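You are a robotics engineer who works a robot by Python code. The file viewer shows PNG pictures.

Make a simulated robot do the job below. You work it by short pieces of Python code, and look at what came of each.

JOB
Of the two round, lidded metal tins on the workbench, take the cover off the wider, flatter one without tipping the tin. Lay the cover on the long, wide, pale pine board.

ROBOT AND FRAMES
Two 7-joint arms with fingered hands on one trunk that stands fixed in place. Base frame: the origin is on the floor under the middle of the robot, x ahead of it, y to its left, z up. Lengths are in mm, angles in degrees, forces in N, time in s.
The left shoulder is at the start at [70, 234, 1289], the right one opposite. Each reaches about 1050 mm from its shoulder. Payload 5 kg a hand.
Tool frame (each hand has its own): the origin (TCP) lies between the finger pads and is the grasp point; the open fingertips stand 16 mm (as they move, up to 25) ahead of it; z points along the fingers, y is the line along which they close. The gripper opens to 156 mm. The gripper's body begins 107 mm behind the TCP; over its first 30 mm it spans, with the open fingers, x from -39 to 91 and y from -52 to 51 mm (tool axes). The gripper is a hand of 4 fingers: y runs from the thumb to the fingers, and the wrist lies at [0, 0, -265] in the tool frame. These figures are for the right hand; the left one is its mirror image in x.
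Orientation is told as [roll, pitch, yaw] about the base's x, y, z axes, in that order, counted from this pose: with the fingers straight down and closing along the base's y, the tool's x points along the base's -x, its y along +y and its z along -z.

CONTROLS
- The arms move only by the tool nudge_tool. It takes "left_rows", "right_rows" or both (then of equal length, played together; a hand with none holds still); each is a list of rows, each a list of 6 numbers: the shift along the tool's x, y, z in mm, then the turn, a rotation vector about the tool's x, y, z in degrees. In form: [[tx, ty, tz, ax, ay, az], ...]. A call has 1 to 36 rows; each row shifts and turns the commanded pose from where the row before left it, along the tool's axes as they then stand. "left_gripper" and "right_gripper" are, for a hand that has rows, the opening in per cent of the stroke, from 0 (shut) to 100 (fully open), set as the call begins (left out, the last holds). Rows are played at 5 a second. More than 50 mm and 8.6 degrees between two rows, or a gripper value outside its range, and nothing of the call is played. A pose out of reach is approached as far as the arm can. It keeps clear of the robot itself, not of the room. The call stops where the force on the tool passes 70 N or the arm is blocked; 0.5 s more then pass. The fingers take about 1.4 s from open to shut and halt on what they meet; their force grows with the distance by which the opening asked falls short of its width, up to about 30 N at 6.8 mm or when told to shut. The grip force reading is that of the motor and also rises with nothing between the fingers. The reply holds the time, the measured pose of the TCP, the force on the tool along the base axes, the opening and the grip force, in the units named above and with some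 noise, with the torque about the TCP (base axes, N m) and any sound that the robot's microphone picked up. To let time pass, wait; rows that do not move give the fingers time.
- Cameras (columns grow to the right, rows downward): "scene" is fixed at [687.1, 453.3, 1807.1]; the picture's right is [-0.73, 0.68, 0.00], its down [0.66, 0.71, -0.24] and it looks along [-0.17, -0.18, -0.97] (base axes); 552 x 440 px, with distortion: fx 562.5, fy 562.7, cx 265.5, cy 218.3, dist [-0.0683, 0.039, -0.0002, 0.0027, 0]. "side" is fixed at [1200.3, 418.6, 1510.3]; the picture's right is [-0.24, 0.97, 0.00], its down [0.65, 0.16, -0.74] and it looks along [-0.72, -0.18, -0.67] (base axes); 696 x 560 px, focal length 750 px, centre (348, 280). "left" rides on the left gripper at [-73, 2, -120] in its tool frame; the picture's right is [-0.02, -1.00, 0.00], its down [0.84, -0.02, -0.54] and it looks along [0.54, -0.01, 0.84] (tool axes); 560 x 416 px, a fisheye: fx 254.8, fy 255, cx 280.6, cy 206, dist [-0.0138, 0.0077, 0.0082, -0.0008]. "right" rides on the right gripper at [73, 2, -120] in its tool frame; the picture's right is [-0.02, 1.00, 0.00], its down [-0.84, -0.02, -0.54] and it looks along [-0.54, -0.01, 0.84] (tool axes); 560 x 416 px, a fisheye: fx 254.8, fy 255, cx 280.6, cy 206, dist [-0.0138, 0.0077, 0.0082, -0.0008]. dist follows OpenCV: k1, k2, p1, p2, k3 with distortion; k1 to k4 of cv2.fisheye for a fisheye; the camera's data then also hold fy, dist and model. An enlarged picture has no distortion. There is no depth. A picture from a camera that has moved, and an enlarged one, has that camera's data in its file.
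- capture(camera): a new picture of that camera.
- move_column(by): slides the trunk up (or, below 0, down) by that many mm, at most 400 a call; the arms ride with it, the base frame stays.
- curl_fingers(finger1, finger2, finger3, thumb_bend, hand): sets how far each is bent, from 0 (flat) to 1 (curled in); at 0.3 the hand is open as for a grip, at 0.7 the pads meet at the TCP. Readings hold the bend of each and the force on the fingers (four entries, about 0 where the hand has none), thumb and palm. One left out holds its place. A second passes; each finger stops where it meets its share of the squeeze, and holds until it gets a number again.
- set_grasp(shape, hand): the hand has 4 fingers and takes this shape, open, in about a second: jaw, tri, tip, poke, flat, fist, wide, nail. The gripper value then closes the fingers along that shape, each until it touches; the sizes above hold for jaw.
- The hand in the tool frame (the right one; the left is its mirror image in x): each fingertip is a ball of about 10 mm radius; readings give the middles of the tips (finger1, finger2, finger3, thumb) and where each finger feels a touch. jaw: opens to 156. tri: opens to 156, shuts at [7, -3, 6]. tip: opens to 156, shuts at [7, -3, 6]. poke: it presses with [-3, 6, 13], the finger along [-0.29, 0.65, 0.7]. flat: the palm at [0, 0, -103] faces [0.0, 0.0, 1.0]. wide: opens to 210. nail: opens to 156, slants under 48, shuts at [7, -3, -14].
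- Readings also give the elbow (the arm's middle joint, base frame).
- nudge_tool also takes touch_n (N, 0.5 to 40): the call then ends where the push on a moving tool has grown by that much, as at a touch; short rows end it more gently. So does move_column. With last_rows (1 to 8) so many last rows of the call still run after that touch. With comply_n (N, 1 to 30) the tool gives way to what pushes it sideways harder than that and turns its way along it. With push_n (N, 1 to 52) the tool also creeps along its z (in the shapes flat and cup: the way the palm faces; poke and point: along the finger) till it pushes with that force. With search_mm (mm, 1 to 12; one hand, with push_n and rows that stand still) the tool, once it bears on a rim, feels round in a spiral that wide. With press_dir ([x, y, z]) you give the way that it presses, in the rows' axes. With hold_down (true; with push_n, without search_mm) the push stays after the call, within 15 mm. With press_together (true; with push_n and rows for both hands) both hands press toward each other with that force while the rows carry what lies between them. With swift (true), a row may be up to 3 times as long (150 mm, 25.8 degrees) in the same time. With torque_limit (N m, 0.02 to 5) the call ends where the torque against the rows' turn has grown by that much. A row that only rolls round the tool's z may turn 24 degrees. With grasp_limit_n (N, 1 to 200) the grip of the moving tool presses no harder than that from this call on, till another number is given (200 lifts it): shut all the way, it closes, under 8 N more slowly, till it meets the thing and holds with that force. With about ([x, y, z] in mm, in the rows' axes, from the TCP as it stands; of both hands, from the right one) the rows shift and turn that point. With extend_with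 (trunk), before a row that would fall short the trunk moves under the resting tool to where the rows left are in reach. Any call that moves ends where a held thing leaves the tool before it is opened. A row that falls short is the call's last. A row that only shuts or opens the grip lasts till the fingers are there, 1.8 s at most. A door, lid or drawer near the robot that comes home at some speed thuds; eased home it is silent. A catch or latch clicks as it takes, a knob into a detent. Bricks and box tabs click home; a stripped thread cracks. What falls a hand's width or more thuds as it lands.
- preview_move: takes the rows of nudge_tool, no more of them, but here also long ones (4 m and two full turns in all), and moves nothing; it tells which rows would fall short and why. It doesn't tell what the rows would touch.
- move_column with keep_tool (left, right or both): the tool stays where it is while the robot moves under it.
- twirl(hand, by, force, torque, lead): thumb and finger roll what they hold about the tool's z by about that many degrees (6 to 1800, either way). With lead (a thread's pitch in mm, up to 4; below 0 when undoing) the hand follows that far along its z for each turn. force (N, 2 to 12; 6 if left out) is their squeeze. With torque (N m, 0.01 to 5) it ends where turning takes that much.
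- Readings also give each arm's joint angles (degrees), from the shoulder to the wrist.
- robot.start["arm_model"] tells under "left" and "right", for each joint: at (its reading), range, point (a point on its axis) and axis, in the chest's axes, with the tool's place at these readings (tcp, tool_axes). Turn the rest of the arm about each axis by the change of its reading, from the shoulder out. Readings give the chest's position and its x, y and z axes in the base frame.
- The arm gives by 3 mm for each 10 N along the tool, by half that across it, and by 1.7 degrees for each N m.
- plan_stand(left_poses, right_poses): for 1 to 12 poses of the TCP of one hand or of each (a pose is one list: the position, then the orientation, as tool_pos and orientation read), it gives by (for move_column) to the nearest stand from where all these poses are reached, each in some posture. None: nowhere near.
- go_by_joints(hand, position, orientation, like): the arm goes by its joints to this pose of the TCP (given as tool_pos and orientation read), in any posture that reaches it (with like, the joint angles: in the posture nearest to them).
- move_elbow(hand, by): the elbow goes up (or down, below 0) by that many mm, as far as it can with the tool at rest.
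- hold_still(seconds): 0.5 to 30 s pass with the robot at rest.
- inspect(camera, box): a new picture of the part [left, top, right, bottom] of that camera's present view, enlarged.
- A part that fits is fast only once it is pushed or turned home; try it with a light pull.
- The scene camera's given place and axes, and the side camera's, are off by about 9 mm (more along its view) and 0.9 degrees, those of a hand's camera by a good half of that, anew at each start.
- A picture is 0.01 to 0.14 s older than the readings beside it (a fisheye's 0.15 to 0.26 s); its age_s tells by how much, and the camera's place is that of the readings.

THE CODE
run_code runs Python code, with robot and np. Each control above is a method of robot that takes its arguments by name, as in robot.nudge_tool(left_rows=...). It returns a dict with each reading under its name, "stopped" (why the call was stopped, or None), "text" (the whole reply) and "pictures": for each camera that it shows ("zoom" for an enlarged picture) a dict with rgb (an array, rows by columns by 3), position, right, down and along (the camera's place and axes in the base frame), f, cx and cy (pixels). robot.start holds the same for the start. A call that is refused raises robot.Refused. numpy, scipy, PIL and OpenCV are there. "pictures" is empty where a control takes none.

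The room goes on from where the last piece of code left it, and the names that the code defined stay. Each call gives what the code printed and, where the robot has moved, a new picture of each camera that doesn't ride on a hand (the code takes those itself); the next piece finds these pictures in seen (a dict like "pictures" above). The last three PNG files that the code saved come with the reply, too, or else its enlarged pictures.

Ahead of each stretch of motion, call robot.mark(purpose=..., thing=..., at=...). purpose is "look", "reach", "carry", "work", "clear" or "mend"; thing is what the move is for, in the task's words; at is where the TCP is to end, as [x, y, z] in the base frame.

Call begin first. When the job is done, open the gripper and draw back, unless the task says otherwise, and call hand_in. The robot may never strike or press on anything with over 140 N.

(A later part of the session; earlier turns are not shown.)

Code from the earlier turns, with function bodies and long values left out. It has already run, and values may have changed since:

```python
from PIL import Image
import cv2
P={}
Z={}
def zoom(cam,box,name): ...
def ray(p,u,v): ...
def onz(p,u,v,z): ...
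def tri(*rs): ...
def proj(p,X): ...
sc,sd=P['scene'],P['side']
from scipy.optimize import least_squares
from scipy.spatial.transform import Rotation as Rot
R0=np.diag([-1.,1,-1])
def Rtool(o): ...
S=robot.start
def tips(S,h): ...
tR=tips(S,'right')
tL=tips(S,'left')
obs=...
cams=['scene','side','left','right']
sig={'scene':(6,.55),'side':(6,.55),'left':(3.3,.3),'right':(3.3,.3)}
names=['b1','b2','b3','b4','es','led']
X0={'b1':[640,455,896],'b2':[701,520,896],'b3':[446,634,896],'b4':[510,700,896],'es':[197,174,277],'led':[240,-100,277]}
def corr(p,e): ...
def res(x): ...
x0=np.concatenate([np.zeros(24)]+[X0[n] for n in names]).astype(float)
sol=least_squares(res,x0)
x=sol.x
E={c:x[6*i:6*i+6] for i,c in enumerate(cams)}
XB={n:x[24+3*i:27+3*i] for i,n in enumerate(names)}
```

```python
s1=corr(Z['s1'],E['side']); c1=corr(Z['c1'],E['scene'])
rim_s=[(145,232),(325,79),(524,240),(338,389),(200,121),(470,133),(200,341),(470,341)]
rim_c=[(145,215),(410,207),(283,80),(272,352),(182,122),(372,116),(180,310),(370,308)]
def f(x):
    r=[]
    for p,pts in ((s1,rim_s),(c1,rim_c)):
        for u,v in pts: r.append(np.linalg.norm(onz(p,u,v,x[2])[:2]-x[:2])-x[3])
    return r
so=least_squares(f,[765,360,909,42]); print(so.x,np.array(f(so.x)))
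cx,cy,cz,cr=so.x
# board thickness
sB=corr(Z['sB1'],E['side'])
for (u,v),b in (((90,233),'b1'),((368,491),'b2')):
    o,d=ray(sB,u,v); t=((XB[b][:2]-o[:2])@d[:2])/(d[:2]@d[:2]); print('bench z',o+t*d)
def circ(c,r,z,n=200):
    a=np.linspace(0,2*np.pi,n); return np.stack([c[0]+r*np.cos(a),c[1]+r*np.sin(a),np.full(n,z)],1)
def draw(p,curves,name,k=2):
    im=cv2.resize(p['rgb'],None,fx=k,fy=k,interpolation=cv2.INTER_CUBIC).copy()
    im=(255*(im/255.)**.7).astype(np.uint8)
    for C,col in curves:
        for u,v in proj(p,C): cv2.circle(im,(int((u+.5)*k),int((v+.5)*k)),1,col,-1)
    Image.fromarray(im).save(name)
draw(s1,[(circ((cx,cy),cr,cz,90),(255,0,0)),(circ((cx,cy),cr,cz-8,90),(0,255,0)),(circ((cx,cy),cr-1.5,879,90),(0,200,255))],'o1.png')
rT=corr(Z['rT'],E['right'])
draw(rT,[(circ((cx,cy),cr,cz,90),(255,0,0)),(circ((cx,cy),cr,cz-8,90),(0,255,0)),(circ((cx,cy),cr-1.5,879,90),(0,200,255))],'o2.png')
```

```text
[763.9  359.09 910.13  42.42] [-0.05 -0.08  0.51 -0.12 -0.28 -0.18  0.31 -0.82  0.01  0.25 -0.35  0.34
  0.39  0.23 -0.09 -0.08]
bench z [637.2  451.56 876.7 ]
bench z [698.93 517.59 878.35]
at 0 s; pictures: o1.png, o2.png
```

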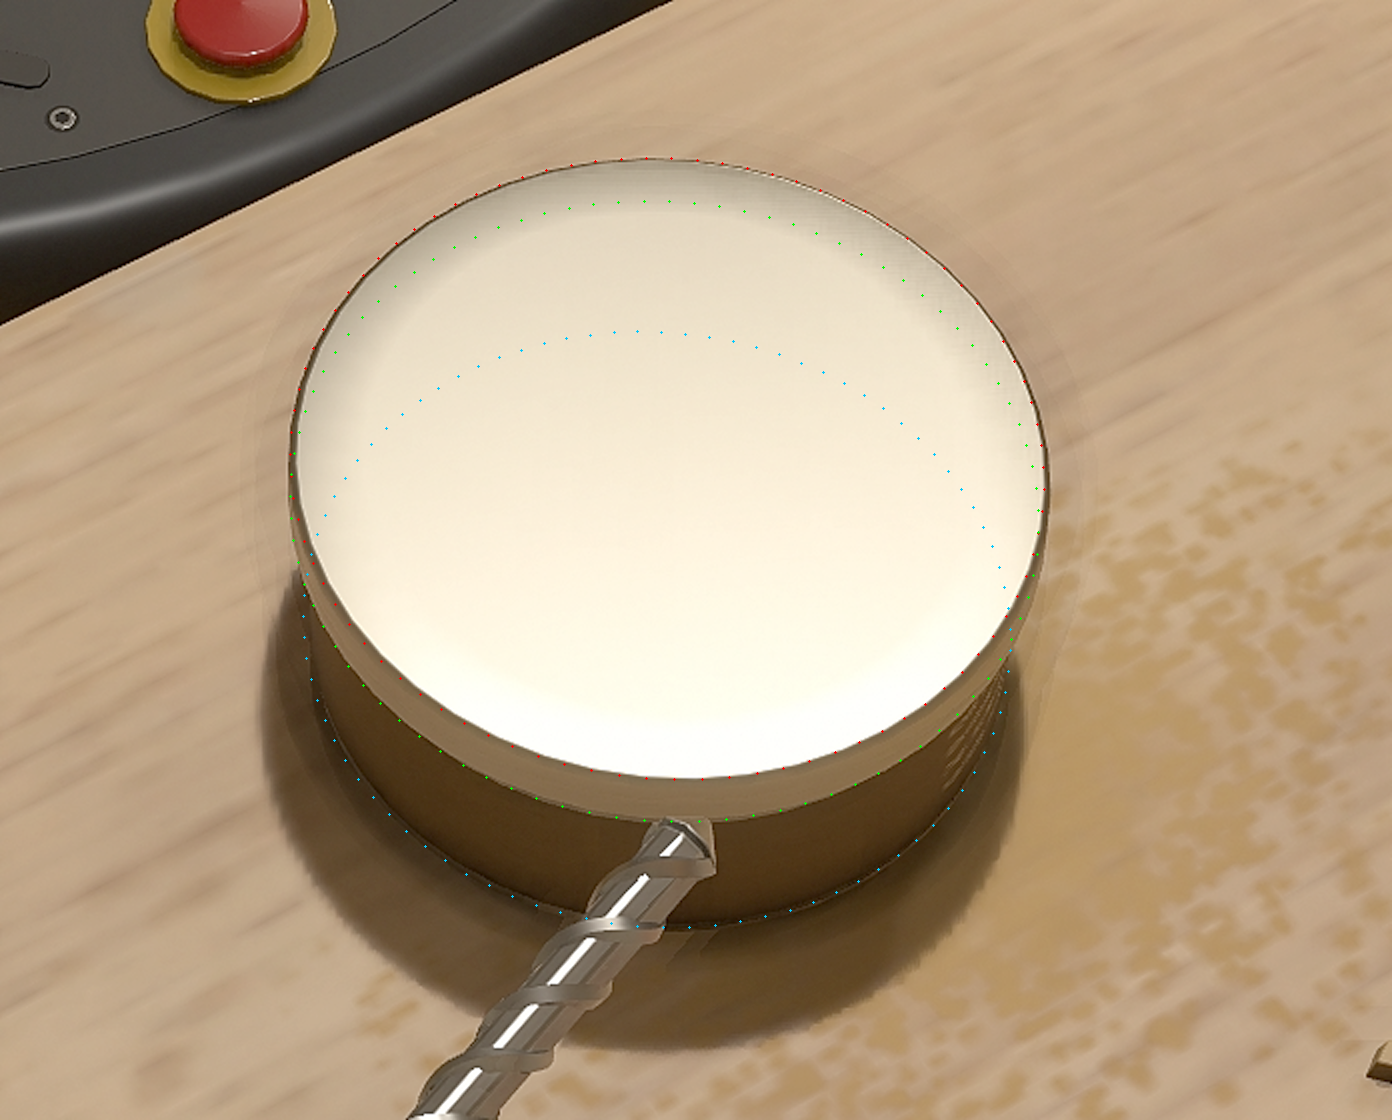

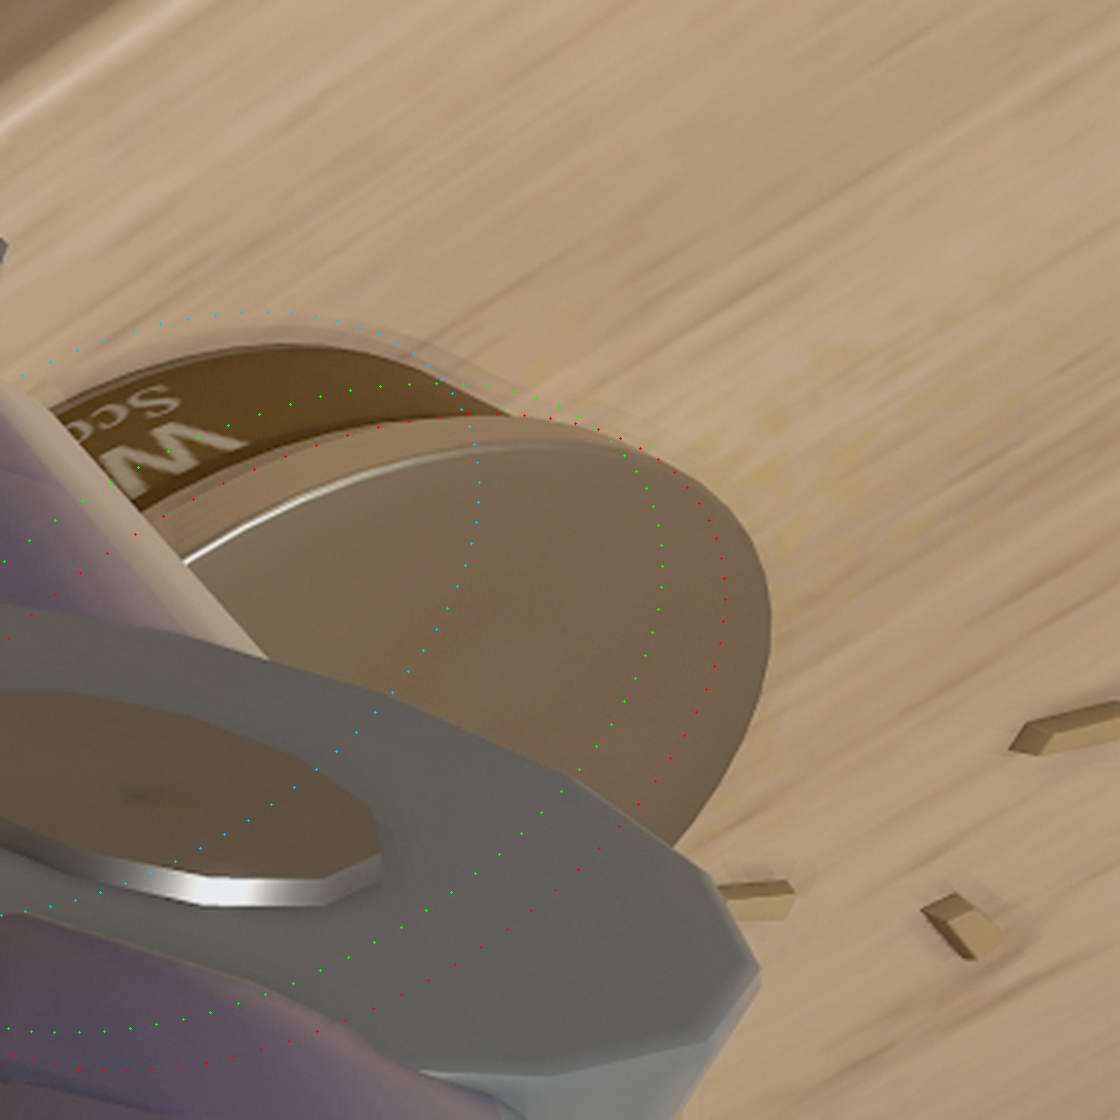

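```python
sdc=corr(sd,E['side']); scc=corr(sc,E['scene'])
for z in (900,950,1000,1050,1100,1150):
    print(z,onz(sdc,393,484,z),onz(sdc,355,527,z),onz(scc,55,435,z), proj(P['right'],onz(sdc,393,484,z)),proj(sc,onz(sdc,393,484,z)))
zoom('right',[480,170,560,300],'r2')
zoom('right',[370,240,450,330],'r3')
zoom('left',[0,0,140,210],'l2')
```

```text
900 [807.72 369.4  900.  ] [858.89 344.76 900.  ] [1002.77  305.88  900.  ] [[464.9  212.82]] [[172.93 371.07]]
950 [839.97 373.61 950.  ] [886.95 350.99 950.  ] [985.32 314.02 950.  ] [[473.14 240.71]] [[153.01 389.25]]
1000 [ 872.22  377.82 1000.  ] [ 915.01  357.21 1000.  ] [ 967.87  322.17 1000.  ] [[480.27 269.86]] [[130.39 409.88]]
1050 [ 904.47  382.03 1050.  ] [ 943.07  363.44 1050.  ] [ 950.42  330.32 1050.  ] [[486.04 299.65]] [[104.51 433.49]]
1100 [ 936.72  386.24 1100.  ] [ 971.13  369.67 1100.  ] [ 932.96  338.47 1100.  ] [[490.35 329.43]] [[ 74.6  460.78]]
1150 [ 968.96  390.45 1150.  ] [ 999.19  375.9  1150.  ] [ 915.51  346.62 1150.  ] [[493.23 358.61]] [[ 39.58 492.75]]
r2 (560, 560, 3) {'position': array([ 559. ,    2.8, 1244. ]), 'right': array([ 0.02,  1.  , -0.  ]), 'down': array([ 0.84, -0.02,  0.55]), 'along': array([ 0.55, -0.01, -0.84]), 'f': 233.9, 'cx': 58.1, 'cy': 58.1, 'age_s': 0.184}
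r3 (560, 560, 3) {'position': array([ 559. ,    2.8, 1244. ]), 'right': array([ 0.02,  1.  , -0.  ]), 'down': array([ 0.84, -0.02,  0.55]), 'along': array([ 0.55, -0.01, -0.84]), 'f': 1103.9, 'cx': -407.8, 'cy': -151.2, 'age_s': 0.184}
l2 (560, 560, 3) {'position': array([ 502.7,  535.1, 1252.5]), 'right': array([ 0.02, -1.  ,  0.  ]), 'down': array([-0.84, -0.02,  0.54]), 'along': array([-0.54, -0.01, -0.84]), 'f': 257.9, 'cx': 552.8, 'cy': 552.8, 'age_s': 0.21}
at 0 s; pictures: r2.png, r3.png, l2.png
```

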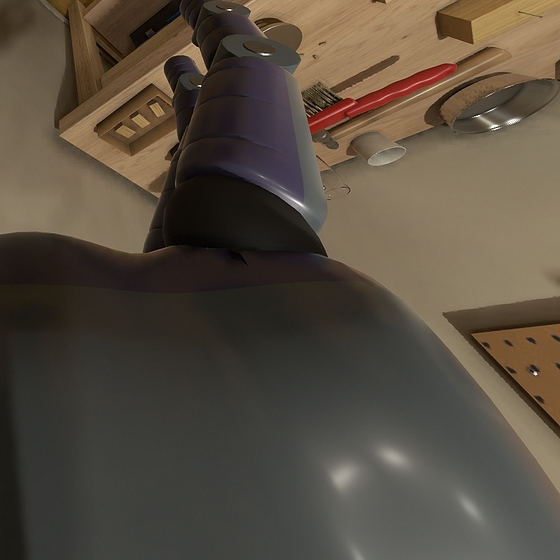

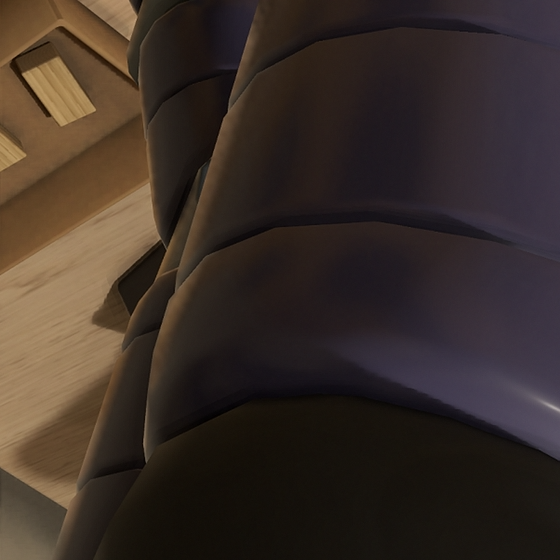

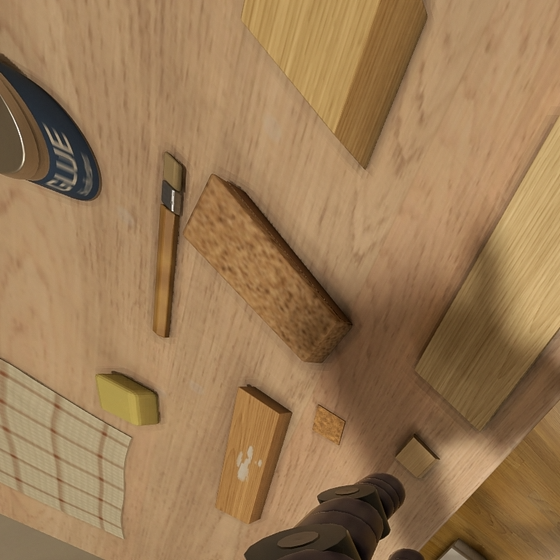

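```python
l2=corr(Z['l2'],E['left'])
for uv in [(100,190),(85,140),(50,95),(10,60),(95,200),(60,192)]:
    print(uv,onz(l2,*uv,877.5))
print(proj(P['left'],onz(l2,50,140,877.5)))
try:
    zoom('left',[0,0,70,70],'l3')
    zoom('left',[0,0,280,208],'l4')
except Exception as e: print(e)
```

```text
(100, 190) [634.64 951.8  877.5 ]
(85, 140) [661.38 939.93 877.5 ]
(50, 95) [682.29 947.75 877.5 ]
(10, 60) [696.83 963.16 877.5 ]
(95, 200) [628.66 961.72 877.5 ]
(60, 192) [632.47 989.21 877.5 ]
[[40.92 13.84]]
l3 (560, 560, 3) {'position': array([ 502.7,  535.1, 1252.5]), 'right': array([ 0.02, -1.  ,  0.  ]), 'down': array([-0.84, -0.02,  0.54]), 'along': array([-0.54, -0.01, -0.84]), 'f': 420.9, 'cx': 902.3, 'cy': 902.3, 'age_s': 0.21}
l4 (560, 560, 3) {'position': array([ 502.7,  535.1, 1252.5]), 'right': array([ 0.02, -1.  ,  0.  ]), 'down': array([-0.84, -0.02,  0.54]), 'along': array([-0.54, -0.01, -0.84]), 'f': 259.5, 'cx': 556.3, 'cy': 556.3, 'age_s': 0.21}
at 0 s; pictures: l3.png, l4.png
```

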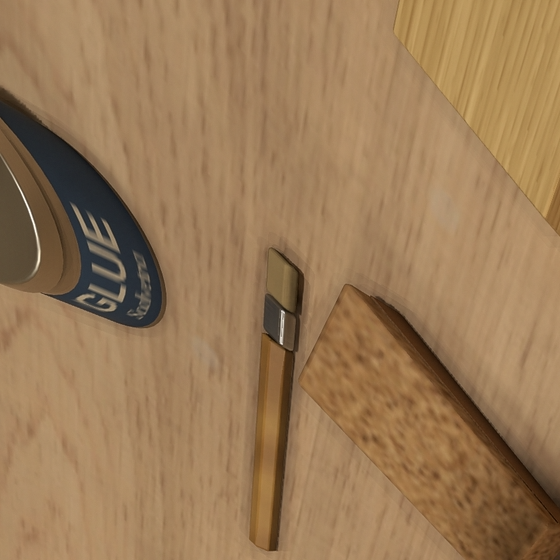

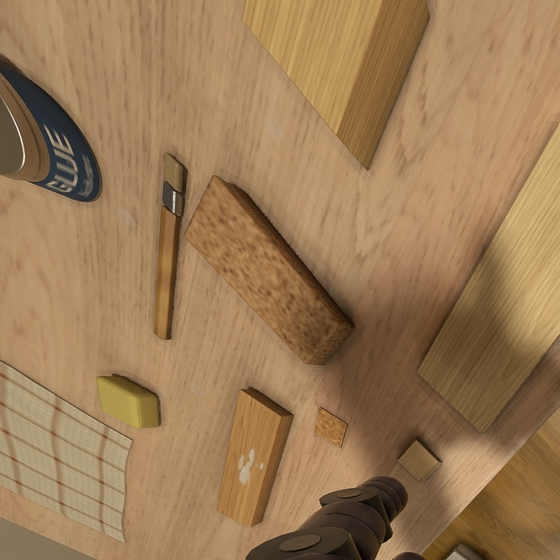

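```python
l3=corr(Z['l3'],E['left'])
pts=np.array([onz(l3,u,v,877.5)[:2] for u,v in [(165,295),(160,265),(140,222),(110,182),(70,146),(30,117),(160,318),(145,328),(125,326)]])
so=least_squares(lambda x:np.linalg.norm(pts-x[:2],axis=1)-x[2],[660,975,35]);print(so.x,so.fun)
g=so.x
for u,v in [(41,255),(35,220),(15,175),(30,282)]:
    for z in (910,920,930,940,950): print((u,v),z,np.linalg.norm(onz(l3,u,v,z)[:2]-g[:2]).round(1),end='; ')
    print()
# other timber
for uv in [(364,167),(426,12),(335,135),(243,20),(383,0)]: print(uv,onz(l2,*uv,877.5),onz(l2,*uv,917.5))
r2=corr(Z['r2'],E['right'])
for uv in [(437,33),(437,12),(473,42),(470,20),(555,8)]: print(uv,onz(r2,*uv,877.5),onz(r2,*uv,917.5))
```

```text
[660.33 970.62  32.48] [-0.58  0.25  0.88  0.34 -1.15  0.34 -0.51  0.    0.43]
(41, 255) 910 24.7; (41, 255) 920 35.1; (41, 255) 930 46.8; (41, 255) 940 59.1; (41, 255) 950 71.7; 
(35, 220) 910 22.4; (35, 220) 920 35.1; (35, 220) 930 47.9; (35, 220) 940 60.8; (35, 220) 950 73.7; 
(15, 175) 910 22.9; (15, 175) 920 35.2; (15, 175) 930 47.9; (15, 175) 940 60.6; (15, 175) 950 73.5; 
(30, 282) 910 30.6; (30, 282) 920 35.6; (30, 282) 930 44.2; (30, 282) 940 54.8; (30, 282) 950 66.4; 
(364, 167) [653.9  708.28 877.5 ] [637.31 689.99 917.5 ]
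(426, 12) [724.33 637.5  877.5 ] [700.19 626.8  917.5 ]
(335, 135) [669.68 726.66 877.5 ] [651.4 706.4 917.5]
(243, 20) [717.68 773.25 877.5 ] [694.25 748.01 917.5 ]
(383, 0) [727.88 667.49 877.5 ] [703.37 653.57 917.5 ]
(437, 33) [765.78 681.27 877.5 ] [743.52 608.4  917.5 ]
(437, 12) [725.23 646.78 877.5 ] [707.35 577.64 917.5 ]
(473, 42) [786.36 763.92 877.5 ] [761.87 682.12 917.5 ]
(470, 20) [741.67 717.13 877.5 ] [722.02 640.39 917.5 ]
(555, 8) [723.14 841.05 877.5 ] [705.49 750.92 917.5 ]
at 0 s; pictures: none, as the robot has not moved
```

```python
from scipy.spatial.transform import Slerp
TIN=np.array([cx,cy,cz])
def rows_from(p0,R_0,poses):
    rows=[];p,R=np.array(p0,float),R_0
    for q,Q in poses:
        rows.append([float(v) for v in list(R.T@(q-p))+list(np.degrees(Rot.from_matrix(R.T@Q).as_rotvec()))]);p,R=q,Q
    return rows
def bez(ctrl,Ra,Rb,n):
    ctrl=np.array(ctrl,float); from math import comb
    m=len(ctrl)-1; t=np.linspace(0,1,400)
    C=sum(comb(m,i)*((1-t)**(m-i)*t**i)[:,None]*ctrl[i] for i in range(m+1))
    s=np.r_[0,np.cumsum(np.linalg.norm(np.diff(C,axis=0),axis=1))]; s/=s[-1]
    u=np.arange(1,n+1)/n; u=u*u*(3-2*u)
    sl=Slerp([0,1],Rot.from_matrix([Ra,Rb]))
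    return [(np.array([np.interp(k,s,C[:,j]) for j in range(3)]),sl(k).as_matrix()) for k in u]
p0=np.array(S['left_tool_pos']);Ra=Rtool(S['left_orientation'])
YAW=45
Rg=Rtool([0,0,YAW])
hover=np.array([cx,cy,975.])
rows=rows_from(p0,Ra,bez([p0,p0+[150,-80,-20],hover+[-15,8,90],hover],Ra,Rg,15))
print(np.array(rows))
print(robot.preview_move(left_rows=rows+[[0,0,55,0,0,0]])['text'])
BC=sum(XB[b] for b in ['b1','b2','b3','b4'])/4; print(BC)
pl=np.array([BC[0],BC[1],915])
print(robot.preview_move(left_rows=rows+rows_from(hover,Rg,[(pl+[0,0,60],Rg),(pl,Rg)]))['text'])
```

```text
[[ -4.76  -2.54   0.65   0.     0.    -0.57]
 [-13.33  -7.27   1.91   0.     0.    -1.61]
 [-20.26 -11.75   3.22   0.     0.01  -2.49]
 [-25.4  -16.18   4.65   0.     0.01  -3.21]
 [-28.66 -20.5    6.24   0.     0.01  -3.77]
 [-30.02 -24.51   8.01   0.01   0.01  -4.17]
 [-29.59 -27.87   9.98   0.01   0.01  -4.41]
 [-27.55 -30.15  12.14   0.01   0.01  -4.49]
 [-24.18 -30.93  14.48   0.01   0.01  -4.41]
 [-19.82 -29.76  16.93   0.01   0.01  -4.17]
 [-14.86 -26.22  19.24   0.     0.01  -3.77]
 [ -9.71 -20.11  20.65   0.     0.01  -3.21]
 [ -5.06 -12.21  19.53   0.     0.01  -2.49]
 [ -1.85  -5.14  14.26   0.     0.    -1.61]
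 [ -0.37  -1.16   5.3    0.     0.    -0.57]]
left hand would fall short: row 15, 16 (row 15: joint 1, 2 at its end (1 is at the shoulder); short by 7.0 mm and 1.0 degrees; another posture of the arm reaches the last pose; with extend_with the robot looks for a place from which the rows are in reach)
left fingertips at the last pose, as now bent (base frame): [[716.0, 436.0, 915.0], [685.0, 405.0, 915.0], [810.0, 280.0, 915.0], [841.0, 311.0, 915.0]]
[572.85 573.13 894.28]
left hand would fall short: row 15 (row 15: joint 1, 2 at its end (1 is at the shoulder); short by 7.0 mm and 1.0 degrees; another posture of the arm reaches the last pose; with extend_with the robot looks for a place from which the rows are in reach)
left fingertips at the last pose, as now bent (base frame): [[526.0, 650.0, 910.0], [494.0, 619.0, 910.0], [619.0, 494.0, 910.0], [650.0, 526.0, 910.0]]
at 0 s; pictures: scene, side
```

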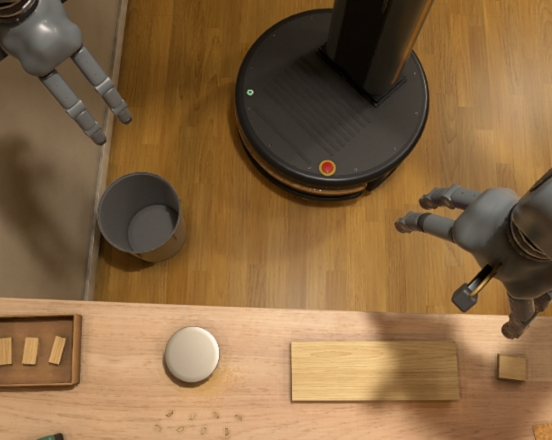

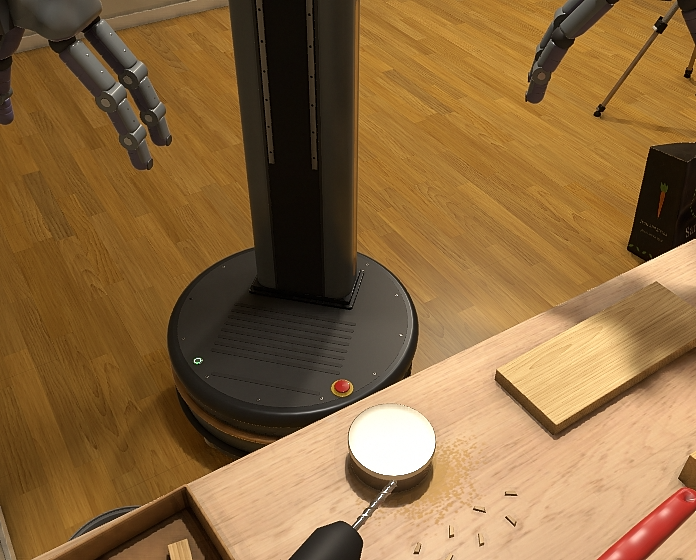

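```python
AM=S['arm_model']
def fk(h,q,chest=np.array([0.5,0.8,1289.7])):
    m=AM[h]; T=np.eye(4); pts=[]
    for i in range(7):
        a=np.array(m['axis'][i]);a=a/np.linalg.norm(a); p=np.array(m['point'][i])
        pts.append((T@np.r_[p,1])[:3]+chest)
        R=Rot.from_rotvec(a*np.radians(q[i]-m['at'][i])).as_matrix()
        A=np.eye(4);A[:3,:3]=R;A[:3,3]=p-R@p; T=T@A
    return (T@np.r_[m['tcp'],1])[:3]+chest, T[:3,:3]@np.array(m['tool_axes']).T, np.array(pts)
def ik(h,p,R,q0,w=0.01,chest=np.array([0.5,0.8,1289.7])):
    rg=np.array(AM[h]['range']); q0=np.clip(np.array(q0,float),rg[:,0]+.01,rg[:,1]-.01)
    def f(q):
        a,B,_=fk(h,q,chest); return np.r_[a-p,5*np.degrees(Rot.from_matrix(B.T@R).as_rotvec()),w*(q-q0)]
    so=least_squares(f,q0,bounds=(rg[:,0],rg[:,1])); return so.x,np.linalg.norm(so.fun[:6])
for nm,p in (('hover',hover),('grasp',np.array([cx,cy,920])),('place',pl)):
    for q0 in ([60,40,-40,80,-80,100,-50],[30,50,0,80,-90,100,-50],AM['left']['at']):
        q,e=ik('left',p,Rg,q0); print(nm,q,round(e,2),fk('left',q)[2][3])
def test(ctrl,n=15,R=Rg):
    rows=rows_from(p0,Ra,bez(ctrl,Ra,R,n))
    t=robot.preview_move(left_rows=rows+[[0,0,30,0,0,0],[0,0,25,0,0,0]])['text']
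    print(t.split('\n')[0]); return rows
test([p0,hover])
test([p0,p0+[40,-20,-120],hover+[-60,30,20],hover])
test([p0,p0+[100,-50,-120],hover+[-30,15,40],hover])
```

```text
hover [  70.69   39.79  -57.23   50.84 -114.13   95.61  -39.41] 0.0 [ 347.71  437.81 1211.64]
hover [  60.6    33.27  -31.85   52.87 -134.96  103.24  -43.78] 0.0 [ 348.26  412.49 1165.4 ]
hover [-66.   147.    27.41  55.99 -42.13  65.8  -44.08] 6.27 [ 358.96  412.68 1386.44]
grasp [  67.18   38.72  -58.01   48.67 -114.42   90.71  -40.2 ] 0.0 [ 345.83  432.25 1192.94]
grasp [  57.16   32.35  -32.     50.77 -135.67   98.24  -44.52] 0.0 [ 342.69  407.51 1147.34]
grasp [-66.   147.    21.76  61.25 -38.67  56.61 -44.56] 23.16 [ 358.05  415.15 1384.55]
place [ 43.53  78.14 -49.25  76.12 -97.13  83.05 -49.84] 0.0 [ 152.38  572.91 1234.77]
place [  19.15   66.17  -10.46   76.91 -114.21   94.3   -52.82] 0.0 [ 149.22  553.2  1161.33]
place [-66.   102.25  45.95  76.21 -79.83  71.41 -50.14] 0.0 [ 168.88  572.45 1308.76]
left hand would fall short: row 15, 16, 17 (row 15: joint 1, 2 at its end (1 is at the shoulder); short by 6.0 mm and 1.0 degrees; another posture of the arm reaches the last pose; with extend_with the robot looks for a place from which the rows are in reach)
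left hand would fall short: row 15, 16, 17 (row 15: joint 1, 2 at its end (1 is at the shoulder); short by 6.0 mm and 1.0 degrees; another posture of the arm reaches the last pose; with extend_with the robot looks for a place from which the rows are in reach)
left hand would fall short: row 15, 16, 17 (row 15: joint 1, 2 at its end (1 is at the shoulder); short by 7.0 mm and 1.0 degrees; another posture of the arm reaches the last pose; with extend_with the robot looks for a place from which the rows are in reach)
at 0 s; pictures: scene, side
```

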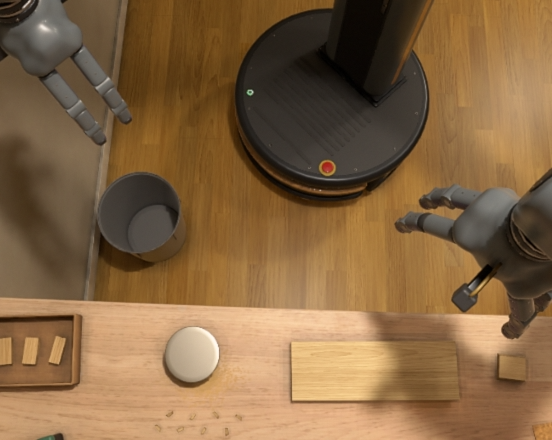

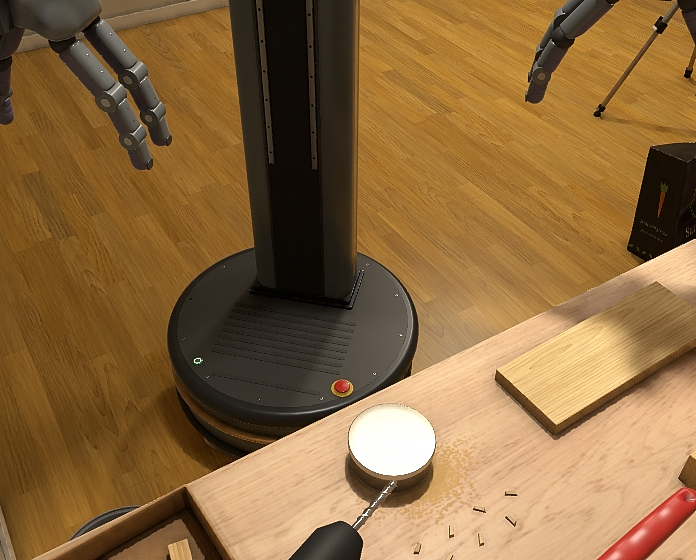

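```python
qs=np.array(AM['left']['at'])
np.set_printoptions(precision=1,suppress=True)
drill=np.array([919,384,1072.])
hov=np.array([cx,cy,990.])
for q0 in ([80,45,-75,50,-100,90,-40],[70,40,-57,51,-114,95,-40],[60,33,-32,53,-135,103,-44],[52,22,0,53,-160,110,-44]):
    q,e=ik('left',hov,Rg,q0); print('END',q,round(e,2))
    for t in np.linspace(0,1,9):
        p,R,pts=fk('left',qs+(q-qs)*t)
        tp=p+np.array(S['left_fingertips'])@R.T
        cam=p+R@np.array([-85,0,-120])
        d=(hov-p0)/np.linalg.norm(hov-p0)
        print(' ',p,'dev',np.linalg.norm(np.cross(p-p0,d)).round(),'tilt',np.degrees(np.arccos(-R[2,2])).round(),'lowtip',tp[:,2].min().round(),'drill',min(np.linalg.norm(np.vstack([tp,cam])-drill,axis=1)).round(),'elbow',pts[3])
```

```text
END [  80.3   42.3  -75.7   50.5 -100.4   91.4  -37.8] 0.0
  [ 429.1  532.9 1134.2] dev 2.0 tilt 0.0 lowtip 1128.0 drill 468.0 elbow [  46.   579.8 1223. ]
  [ 454.5  535.1 1085.3] dev 39.0 tilt 8.0 lowtip 1067.0 drill 434.0 elbow [  60.1  572.1 1188.7]
  [ 489.9  517.1 1036.1] dev 70.0 tilt 15.0 lowtip 1006.0 drill 386.0 elbow [  87.7  561.2 1158.4]
  [533.  481.1 993.5] dev 89.0 tilt 21.0 lowtip 957.0 drill 337.0 elbow [ 126.9  547.1 1137. ]
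  [579.8 434.1 962.3] dev 97.0 tilt 23.0 lowtip 923.0 drill 292.0 elbow [ 174.5  530.3 1128.5]
  [626.4 386.8 944.4] dev 98.0 tilt 23.0 lowtip 908.0 drill 233.0 elbow [ 225.6  511.1 1135.7]
  [671.5 351.5 940.4] dev 89.0 tilt 19.0 lowtip 911.0 drill 180.0 elbow [ 275.   490.2 1159.2]
  [716.8 339.7 953.2] dev 60.0 tilt 11.0 lowtip 935.0 drill 133.0 elbow [ 317.7  468.6 1198.3]
code15:13: RuntimeWarning: invalid value encountered in arccos
  print(' ',p,'dev',np.linalg.norm(np.cross(p-p0,d)).round(),'tilt',np.degrees(np.arccos(-R[2,2])).round(),'lowtip',tp[:,2].min().round(),'drill',min(np.linalg.norm(np.vstack([tp,cam])-drill,axis=1)).round(),'elbow',pts[3])
  [763.9 359.1 990. ] dev 0.0 tilt nan lowtip 983.0 drill 108.0 elbow [ 349.   447.  1250.5]
END [  71.7   39.9  -56.9   51.2 -114.2   97.   -39.3] 0.0
  [ 429.1  532.9 1134.2] dev 2.0 tilt 0.0 lowtip 1128.0 drill 468.0 elbow [  46.   579.8 1223. ]
  [ 451.2  547.3 1090.2] dev 42.0 tilt 7.0 lowtip 1074.0 drill 438.0 elbow [  57.1  571.9 1188.5]
  [ 482.8  541.9 1042.9] dev 76.0 tilt 13.0 lowtip 1017.0 drill 395.0 elbow [  81.3  560.8 1156.8]
  [523.8 517.5 999.5] dev 97.0 tilt 17.0 lowtip 968.0 drill 347.0 elbow [ 117.6  546.5 1132.6]
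  [571.1 478.6 966.3] dev 103.0 tilt 20.0 lowtip 932.0 drill 299.0 elbow [ 163.   529.2 1119.8]
  [620.7 433.3 947. ] dev 97.0 tilt 19.0 lowtip 915.0 drill 257.0 elbow [ 213.5  509.2 1121.3]
  [669.6 391.9 943.2] dev 80.0 tilt 16.0 lowtip 917.0 drill 201.0 elbow [ 264.4  487.  1138.3]
  [717.2 364.4 956.3] dev 50.0 tilt 10.0 lowtip 939.0 drill 143.0 elbow [ 310.9  463.2 1170.7]
  [763.9 359.1 990. ] dev 0.0 tilt nan lowtip 983.0 drill 108.0 elbow [ 348.6  438.5 1216.8]
END [  61.6   33.4  -31.7   53.2 -135.   104.6  -43.7] 0.0
  [ 429.1  532.9 1134.2] dev 2.0 tilt 0.0 lowtip 1128.0 drill 468.0 elbow [  46.   579.8 1223. ]
  [ 445.7  563.9 1095.8] dev 49.0 tilt 5.0 lowtip 1082.0 drill 445.0 elbow [  52.3  570.9 1185.9]
  [ 470.8  574.6 1050.1] dev 90.0 tilt 9.0 lowtip 1030.0 drill 412.0 elbow [  72.4  558.3 1150.3]
  [ 507.2  563.8 1004.8] dev 118.0 tilt 13.0 lowtip 979.0 drill 371.0 elbow [ 105.6  542.  1120.9]
  [553.7 533.9 967.8] dev 129.0 tilt 15.0 lowtip 939.0 drill 324.0 elbow [ 149.4  522.1 1101.7]
  [606.5 490.4 945.3] dev 121.0 tilt 16.0 lowtip 918.0 drill 273.0 elbow [ 200.3  498.8 1095.9]
  [661.3 441.1 940.7] dev 95.0 tilt 13.0 lowtip 918.0 drill 223.0 elbow [ 253.9  472.5 1105.4]
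  [714.4 394.8 955.4] dev 54.0 tilt 8.0 lowtip 940.0 drill 164.0 elbow [ 305.4  443.8 1130.7]
  [763.9 359.1 990. ] dev 0.0 tilt nan lowtip 983.0 drill 108.0 elbow [ 350.2  413.  1170.6]
END [  54.6   22.    -6.    57.1 -161.1  111.7  -52.6] 0.0
  [ 429.1  532.9 1134.2] dev 2.0 tilt 0.0 lowtip 1128.0 drill 468.0 elbow [  46.   579.8 1223. ]
  [ 439.2  582.3 1100.8] dev 59.0 tilt 3.0 lowtip 1089.0 drill 454.0 elbow [  46.6  568.7 1180.1]
  [ 456.1  609.2 1055.3] dev 110.0 tilt 6.0 lowtip 1039.0 drill 434.0 elbow [  63.1  552.5 1137.7]
  [ 485.7  610.9 1005.8] dev 148.0 tilt 9.0 lowtip 986.0 drill 406.0 elbow [  94.8  531.3 1101. ]
  [529.8 587.8 962.5] dev 166.0 tilt 11.0 lowtip 939.0 drill 365.0 elbow [ 139.2  505.3 1074.7]
  [585.5 544.2 934.6] dev 160.0 tilt 12.0 lowtip 912.0 drill 310.0 elbow [ 192.6  474.9 1062.6]
  [647.2 486.4 928.6] dev 129.0 tilt 11.0 lowtip 908.0 drill 246.0 elbow [ 250.1  440.6 1067.1]
  [708.5 422.3 947. ] dev 74.0 tilt 7.0 lowtip 933.0 drill 184.0 elbow [ 306.3  403.  1088.9]
  [763.9 359.1 990. ] dev 0.0 tilt nan lowtip 983.0 drill 108.0 elbow [ 355.8  362.6 1127. ]
at 0 s; pictures: none, as the robot has not moved
```

```python
pre=np.array([cx-8,cy,1030.])
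q,e=ik('left',pre,Rg,[72,40,-57,51,-114,97,-40]); print(q,e)
low=min((lambda p,R,_:(p+np.array(S['left_fingertips'])@R.T)[:,2].min())(*fk('left',qs+(q-qs)*t)) for t in np.linspace(0,1,21)); print('lowest tip',low)
assert low>935
robot.mark(purpose='reach',thing='cover of the wider, flatter tin',at=[float(v) for v in pre])
r=robot.go_by_joints(hand='left',position=[float(v) for v in pre],orientation=[0,0,YAW],like=[float(v) for v in q])
print(r['text'])
L1=robot.capture(camera='left')['pictures']['left']
Image.fromarray(L1['rgb']).resize((1120,832),Image.LANCZOS).save('left.png')
```

```text
[  73.9   41.5  -56.4   54.1 -113.4  100.6  -38.1] 0.00018326763956685196
lowest tip 942.1921536941517
time_s: 6.2
left_tool_pos: [756.6, 359.1, 1030.2]
left_orientation: [0.1, 0.1, 44.7]
left_wrist_force: [-0.1, -0.4, -0.9]
left_moment: [0.01, -0.02, -0.01]
left_grip_width: 155.9
left_grasp_force: 0.1
left_shape: jaw
left_bend: [0.3, 0.3, 0.3, 0.3]
left_finger forces: [0.0, 0.0, 0.1, 0.1, 0.1, 0.0]
left_fingertips: [[-21.5, 88.5, 5.9], [21.7, 88.2, 6.5], [21.4, -87.3, 6.3], [-22.0, -87.5, 5.9]]
left_joint angles: [74.2, 41.3, -56.8, 53.5, -113.3, 100.7, -38.5]
left_elbow: [346.0, 443.4, 1231.5]
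right_tool_pos: [632.1, 0.3, 1124.4]
right_orientation: [0.1, 0.1, 0.0]
right_wrist_force: [0.0, 1.1, 1.0]
right_moment: [0.04, -0.03, -0.01]
right_grip_width: 156.1
right_grasp_force: 0.1
right_shape: jaw
right_bend: [0.3, 0.3, 0.3, 0.3]
right_finger forces: [0.0, 0.0, 0.0, 0.1, 0.1, 0.1]
right_fingertips: [[22.3, 87.0, 6.5], [-22.2, 87.0, 5.8], [-22.3, -86.8, 5.5], [21.5, -86.7, 5.3]]
right_joint angles: [102.1, 24.9, -94.4, 76.3, -79.5, 93.4, 141.4]
right_elbow: [394.4, -354.1, 1359.4]
trunk travel left (down, up): [-675.0, 265.0]
chest position: [-0.2, -0.1, 1289.0]
chest axes: [[1.0, 0.0, -0.0002], [0.0, 1.0, 0.0], [0.0002, 0.0, 1.0]]
at 6 s; pictures: scene, side, left.png
```

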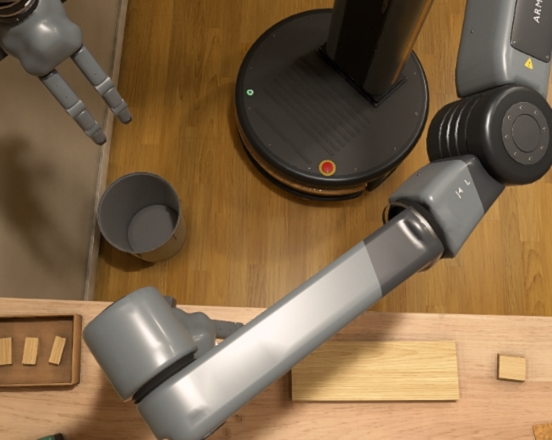

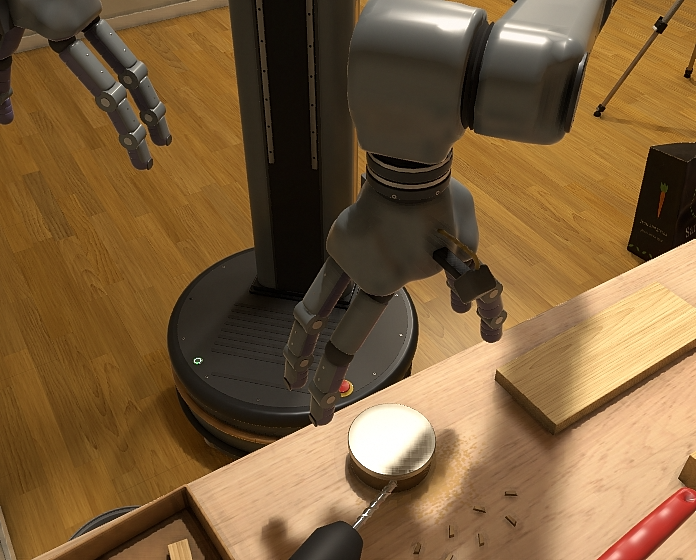

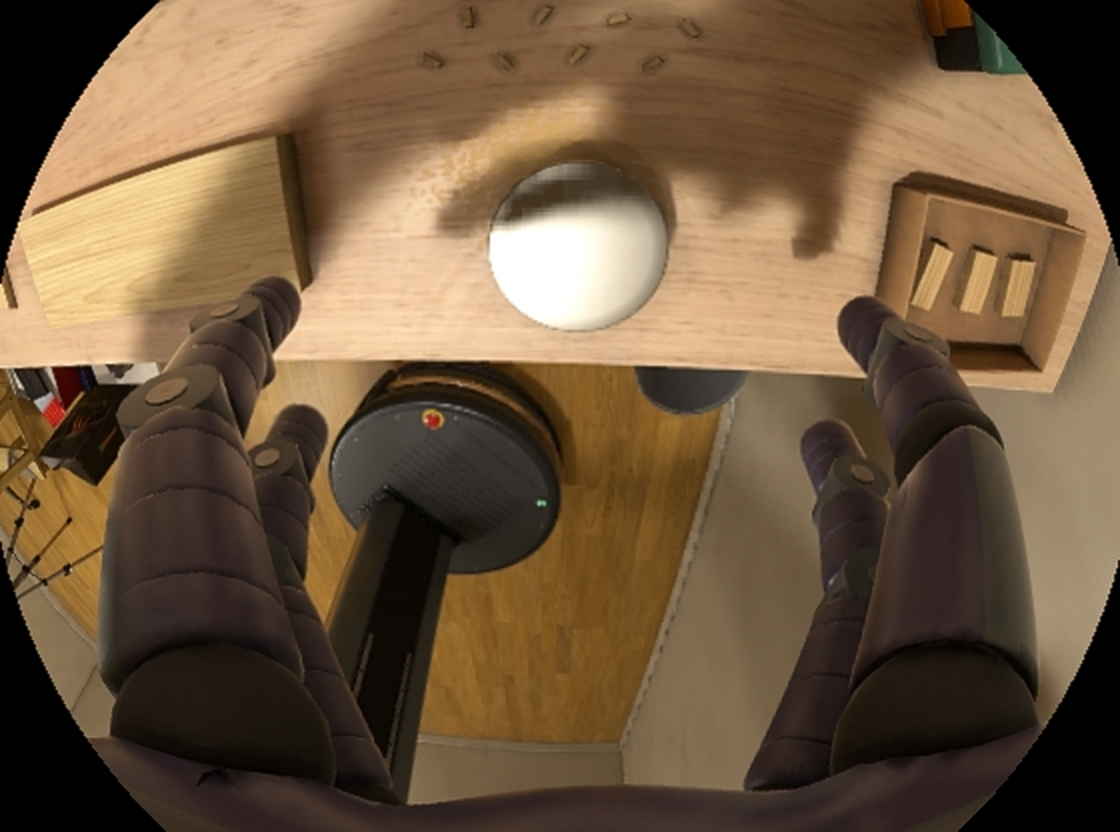

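```python
def handcorr(p,r):
    Q=Rtool(r['left_orientation'])@Rtool(S['left_orientation']).T
    return corr(p,np.r_[Q@E['left'][:3],Q@E['left'][3:]])
r1=r
zl=zoom('left',[235,68,345,178],'zl'); zl1=handcorr(zl,r1)
draw(zl1,[(circ((cx,cy),cr,cz,90),(255,0,0))],'o1.png')
zs=zoom('side',[270,270,520,500],'zs'); zs1=corr(zs,E['side'])
def ball(p,c,rad=10,n=40):
    d=c-p['position'];d/=np.linalg.norm(d);a=np.cross(d,[0,0,1.]);a/=np.linalg.norm(a);b=np.cross(d,a);t=np.linspace(0,2*np.pi,n)[:,None]
    return c+rad*(a*np.cos(t)+b*np.sin(t))
draw(zs1,[(ball(zs1,t),(0,255,0)) for t in tips(r1,'left')]+[(circ((cx,cy),cr,cz,90),(255,0,0))],'o2.png')
```

```text
zl (560, 560, 3) {'position': array([ 807.8,  411.6, 1148. ]), 'right': array([ 0.7, -0.7, -0. ]), 'down': array([-0.6, -0.6,  0.5]), 'along': array([-0.4, -0.4, -0.8]), 'f': 1100.6, 'cx': 232.0, 'cy': 681.2, 'age_s': 0.223}
zs (560, 696, 3) {'position': array([1200.3,  418.6, 1510.3]), 'right': array([-0.2,  1. ,  0. ]), 'down': array([ 0.6,  0.2, -0.7]), 'along': array([-0.7, -0.2, -0.7]), 'f': 1826.7, 'cx': 233.6, 'cy': 24.3, 'age_s': 0.111}
at 6 s; pictures: o1.png, zs.png, o2.png
```

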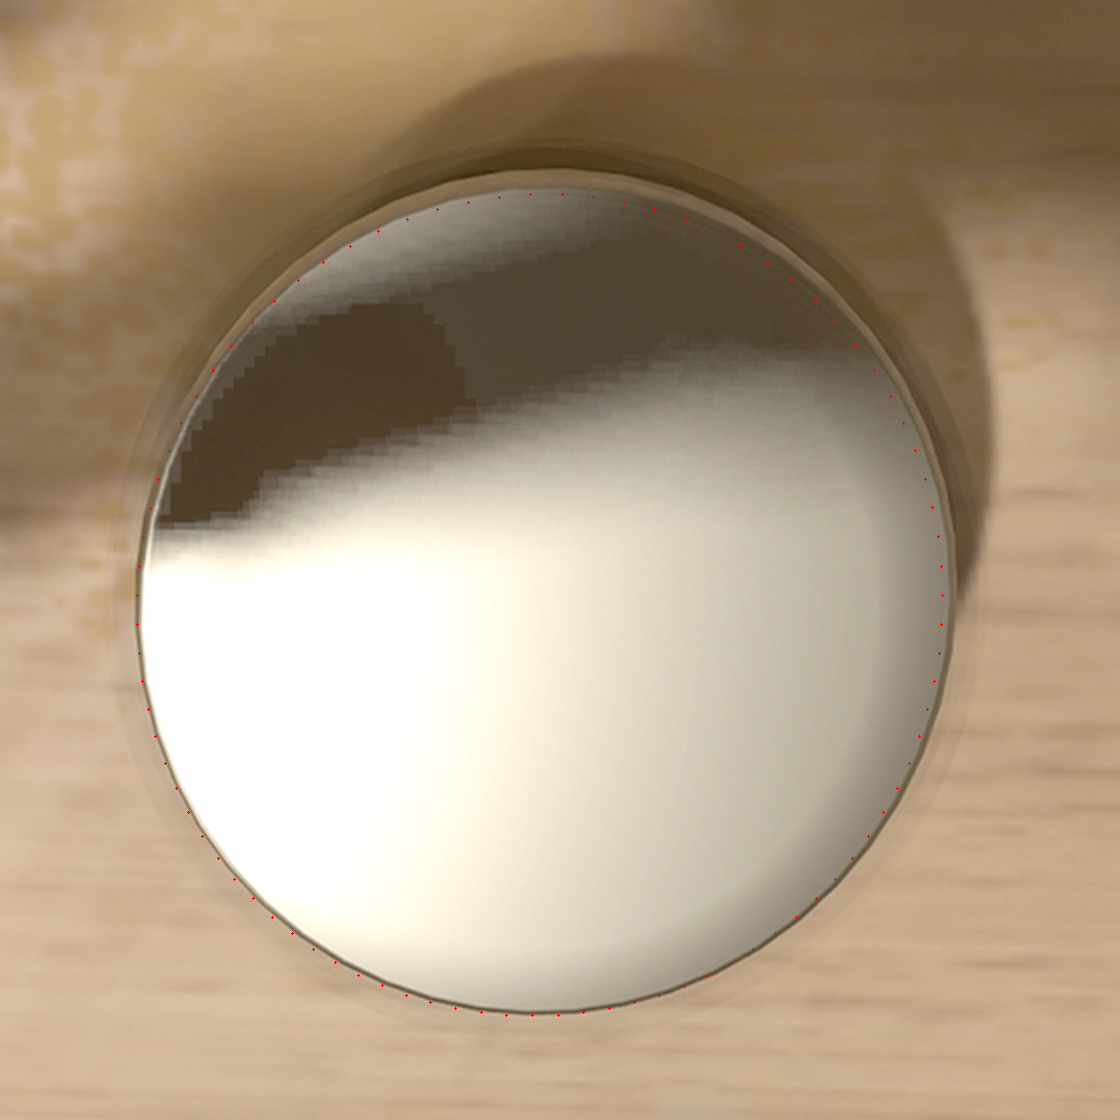

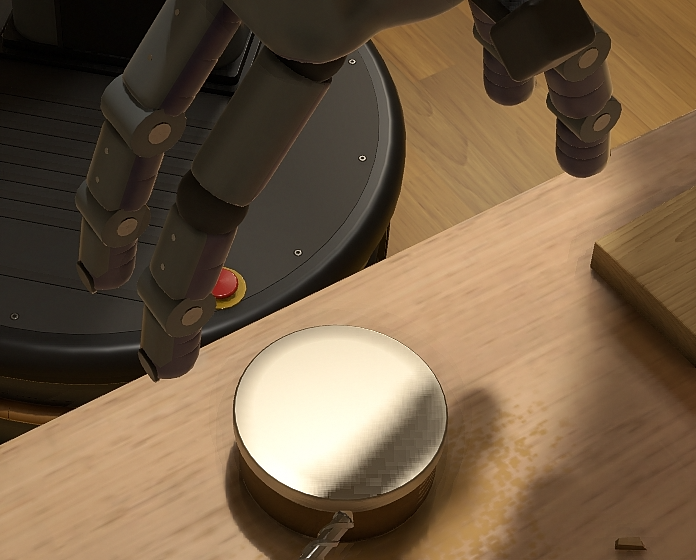

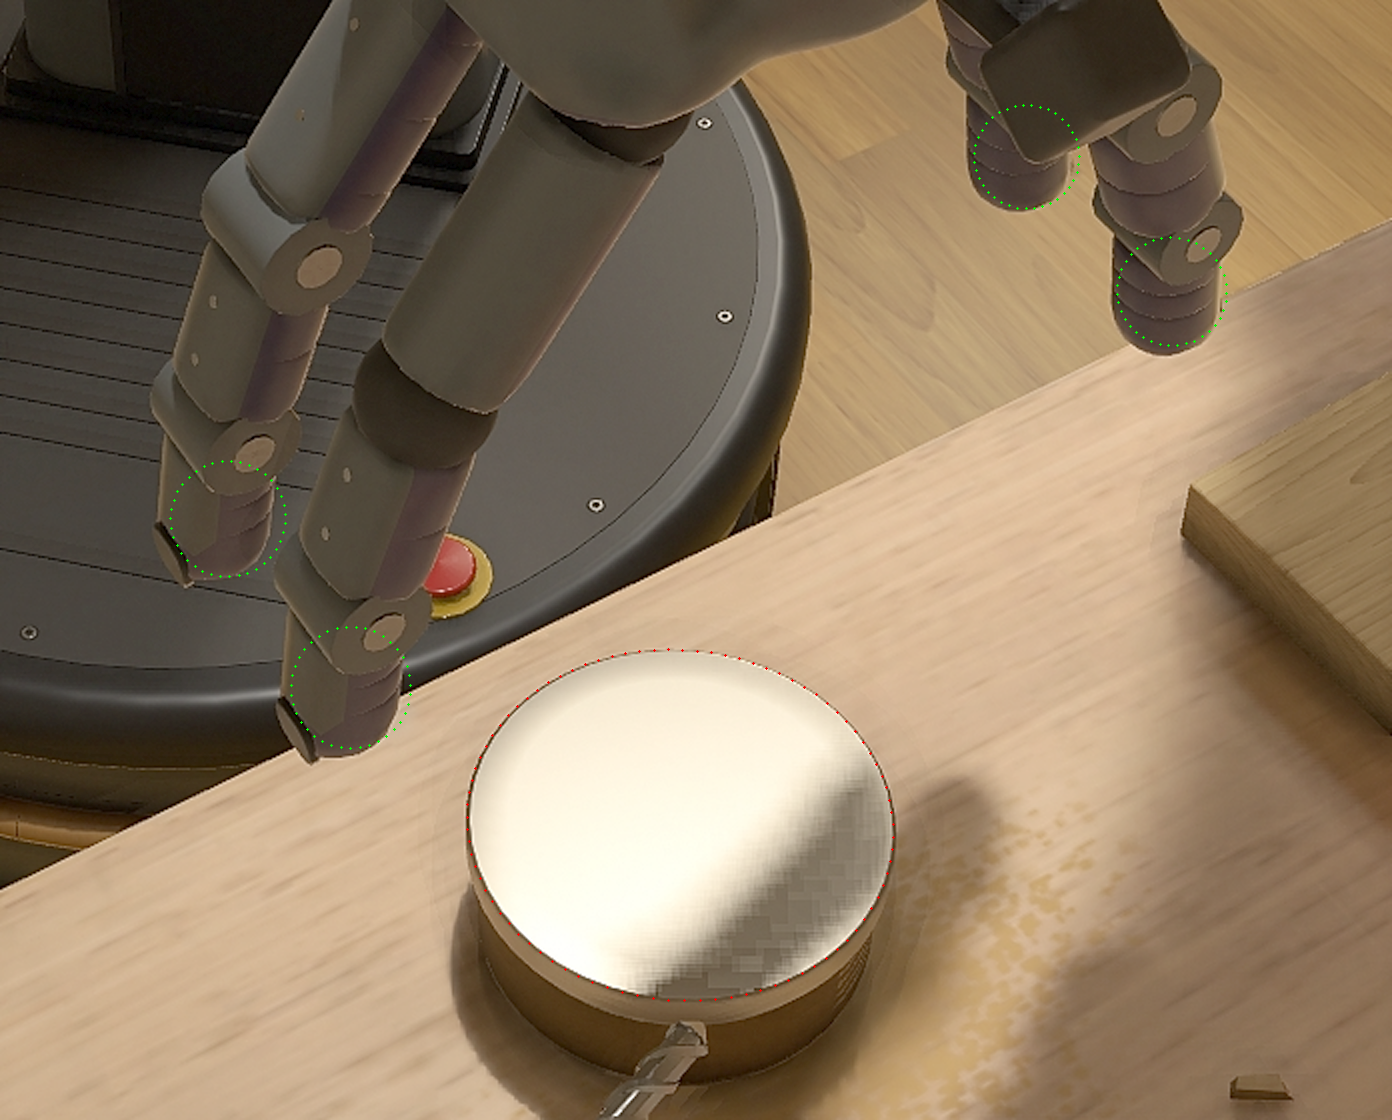

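```python
def cur(r): return np.array(r['left_tool_pos']),Rtool(r['left_orientation'])
def show(r):
    print('\n'.join(l for l in r['text'].split('\n') if not l.startswith(('right_','chest','trunk'))))
    print('tips',tips(r,'left'))
G=np.array([764.5,359.6,921.5])
rows=rows_from(pre,Rg,bez([pre,[G[0],G[1],1000],[G[0],G[1],970],G],Rg,Rg,10))
robot.mark(purpose='reach',thing='cover of the wider, flatter tin',at=[float(v) for v in G])
r=robot.nudge_tool(left_rows=rows,left_gripper=62)
show(r)
zs=zoom('side',[310,350,480,510],'zs'); zs1=corr(zs,E['side'])
L2=robot.capture(camera='left')['pictures']['left']
Image.fromarray(L2['rgb']).resize((1120,832),Image.LANCZOS).save('left.png')
```

```text
time_s: 8.5
left_tool_pos: [763.7, 359.6, 921.0]
left_orientation: [0.1, 0.2, 44.7]
left_wrist_force: [0.2, 0.2, 0.1]
left_moment: [0.01, 0.03, 0.01]
left_grip_width: 95.7
left_grasp_force: 0.0
left_shape: jaw
left_bend: [0.45, 0.45, 0.45, 0.46]
left_finger forces: [0.1, 0.0, 0.1, 0.1, 0.0, 0.0]
left_fingertips: [[-22.0, 58.4, 5.6], [22.3, 57.9, 5.6], [21.5, -58.1, 5.9], [-21.6, -58.6, 5.7]]
left_joint angles: [67.7, 38.6, -58.7, 48.0, -114.0, 90.8, -40.7]
left_elbow: [346.3, 430.3, 1197.3]
left joints allow a turn about the tool's z of: [130.0, -210.0]
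tips [[738.2 416.6 915.4]
 [707.1 385.1 915.6]
 [789.3 303.2 915.1]
 [820.3 333.1 915.1]]
zs (560, 696, 3) {'position': array([1200.3,  418.6, 1510.3]), 'right': array([-0.2,  1. ,  0. ]), 'down': array([ 0.6,  0.2, -0.7]), 'along': array([-0.7, -0.2, -0.7]), 'f': 2625.9, 'cx': 183.5, 'cy': -245.0, 'age_s': 0.13}
at 9 s; pictures: scene, side, zs.png, left.png
```

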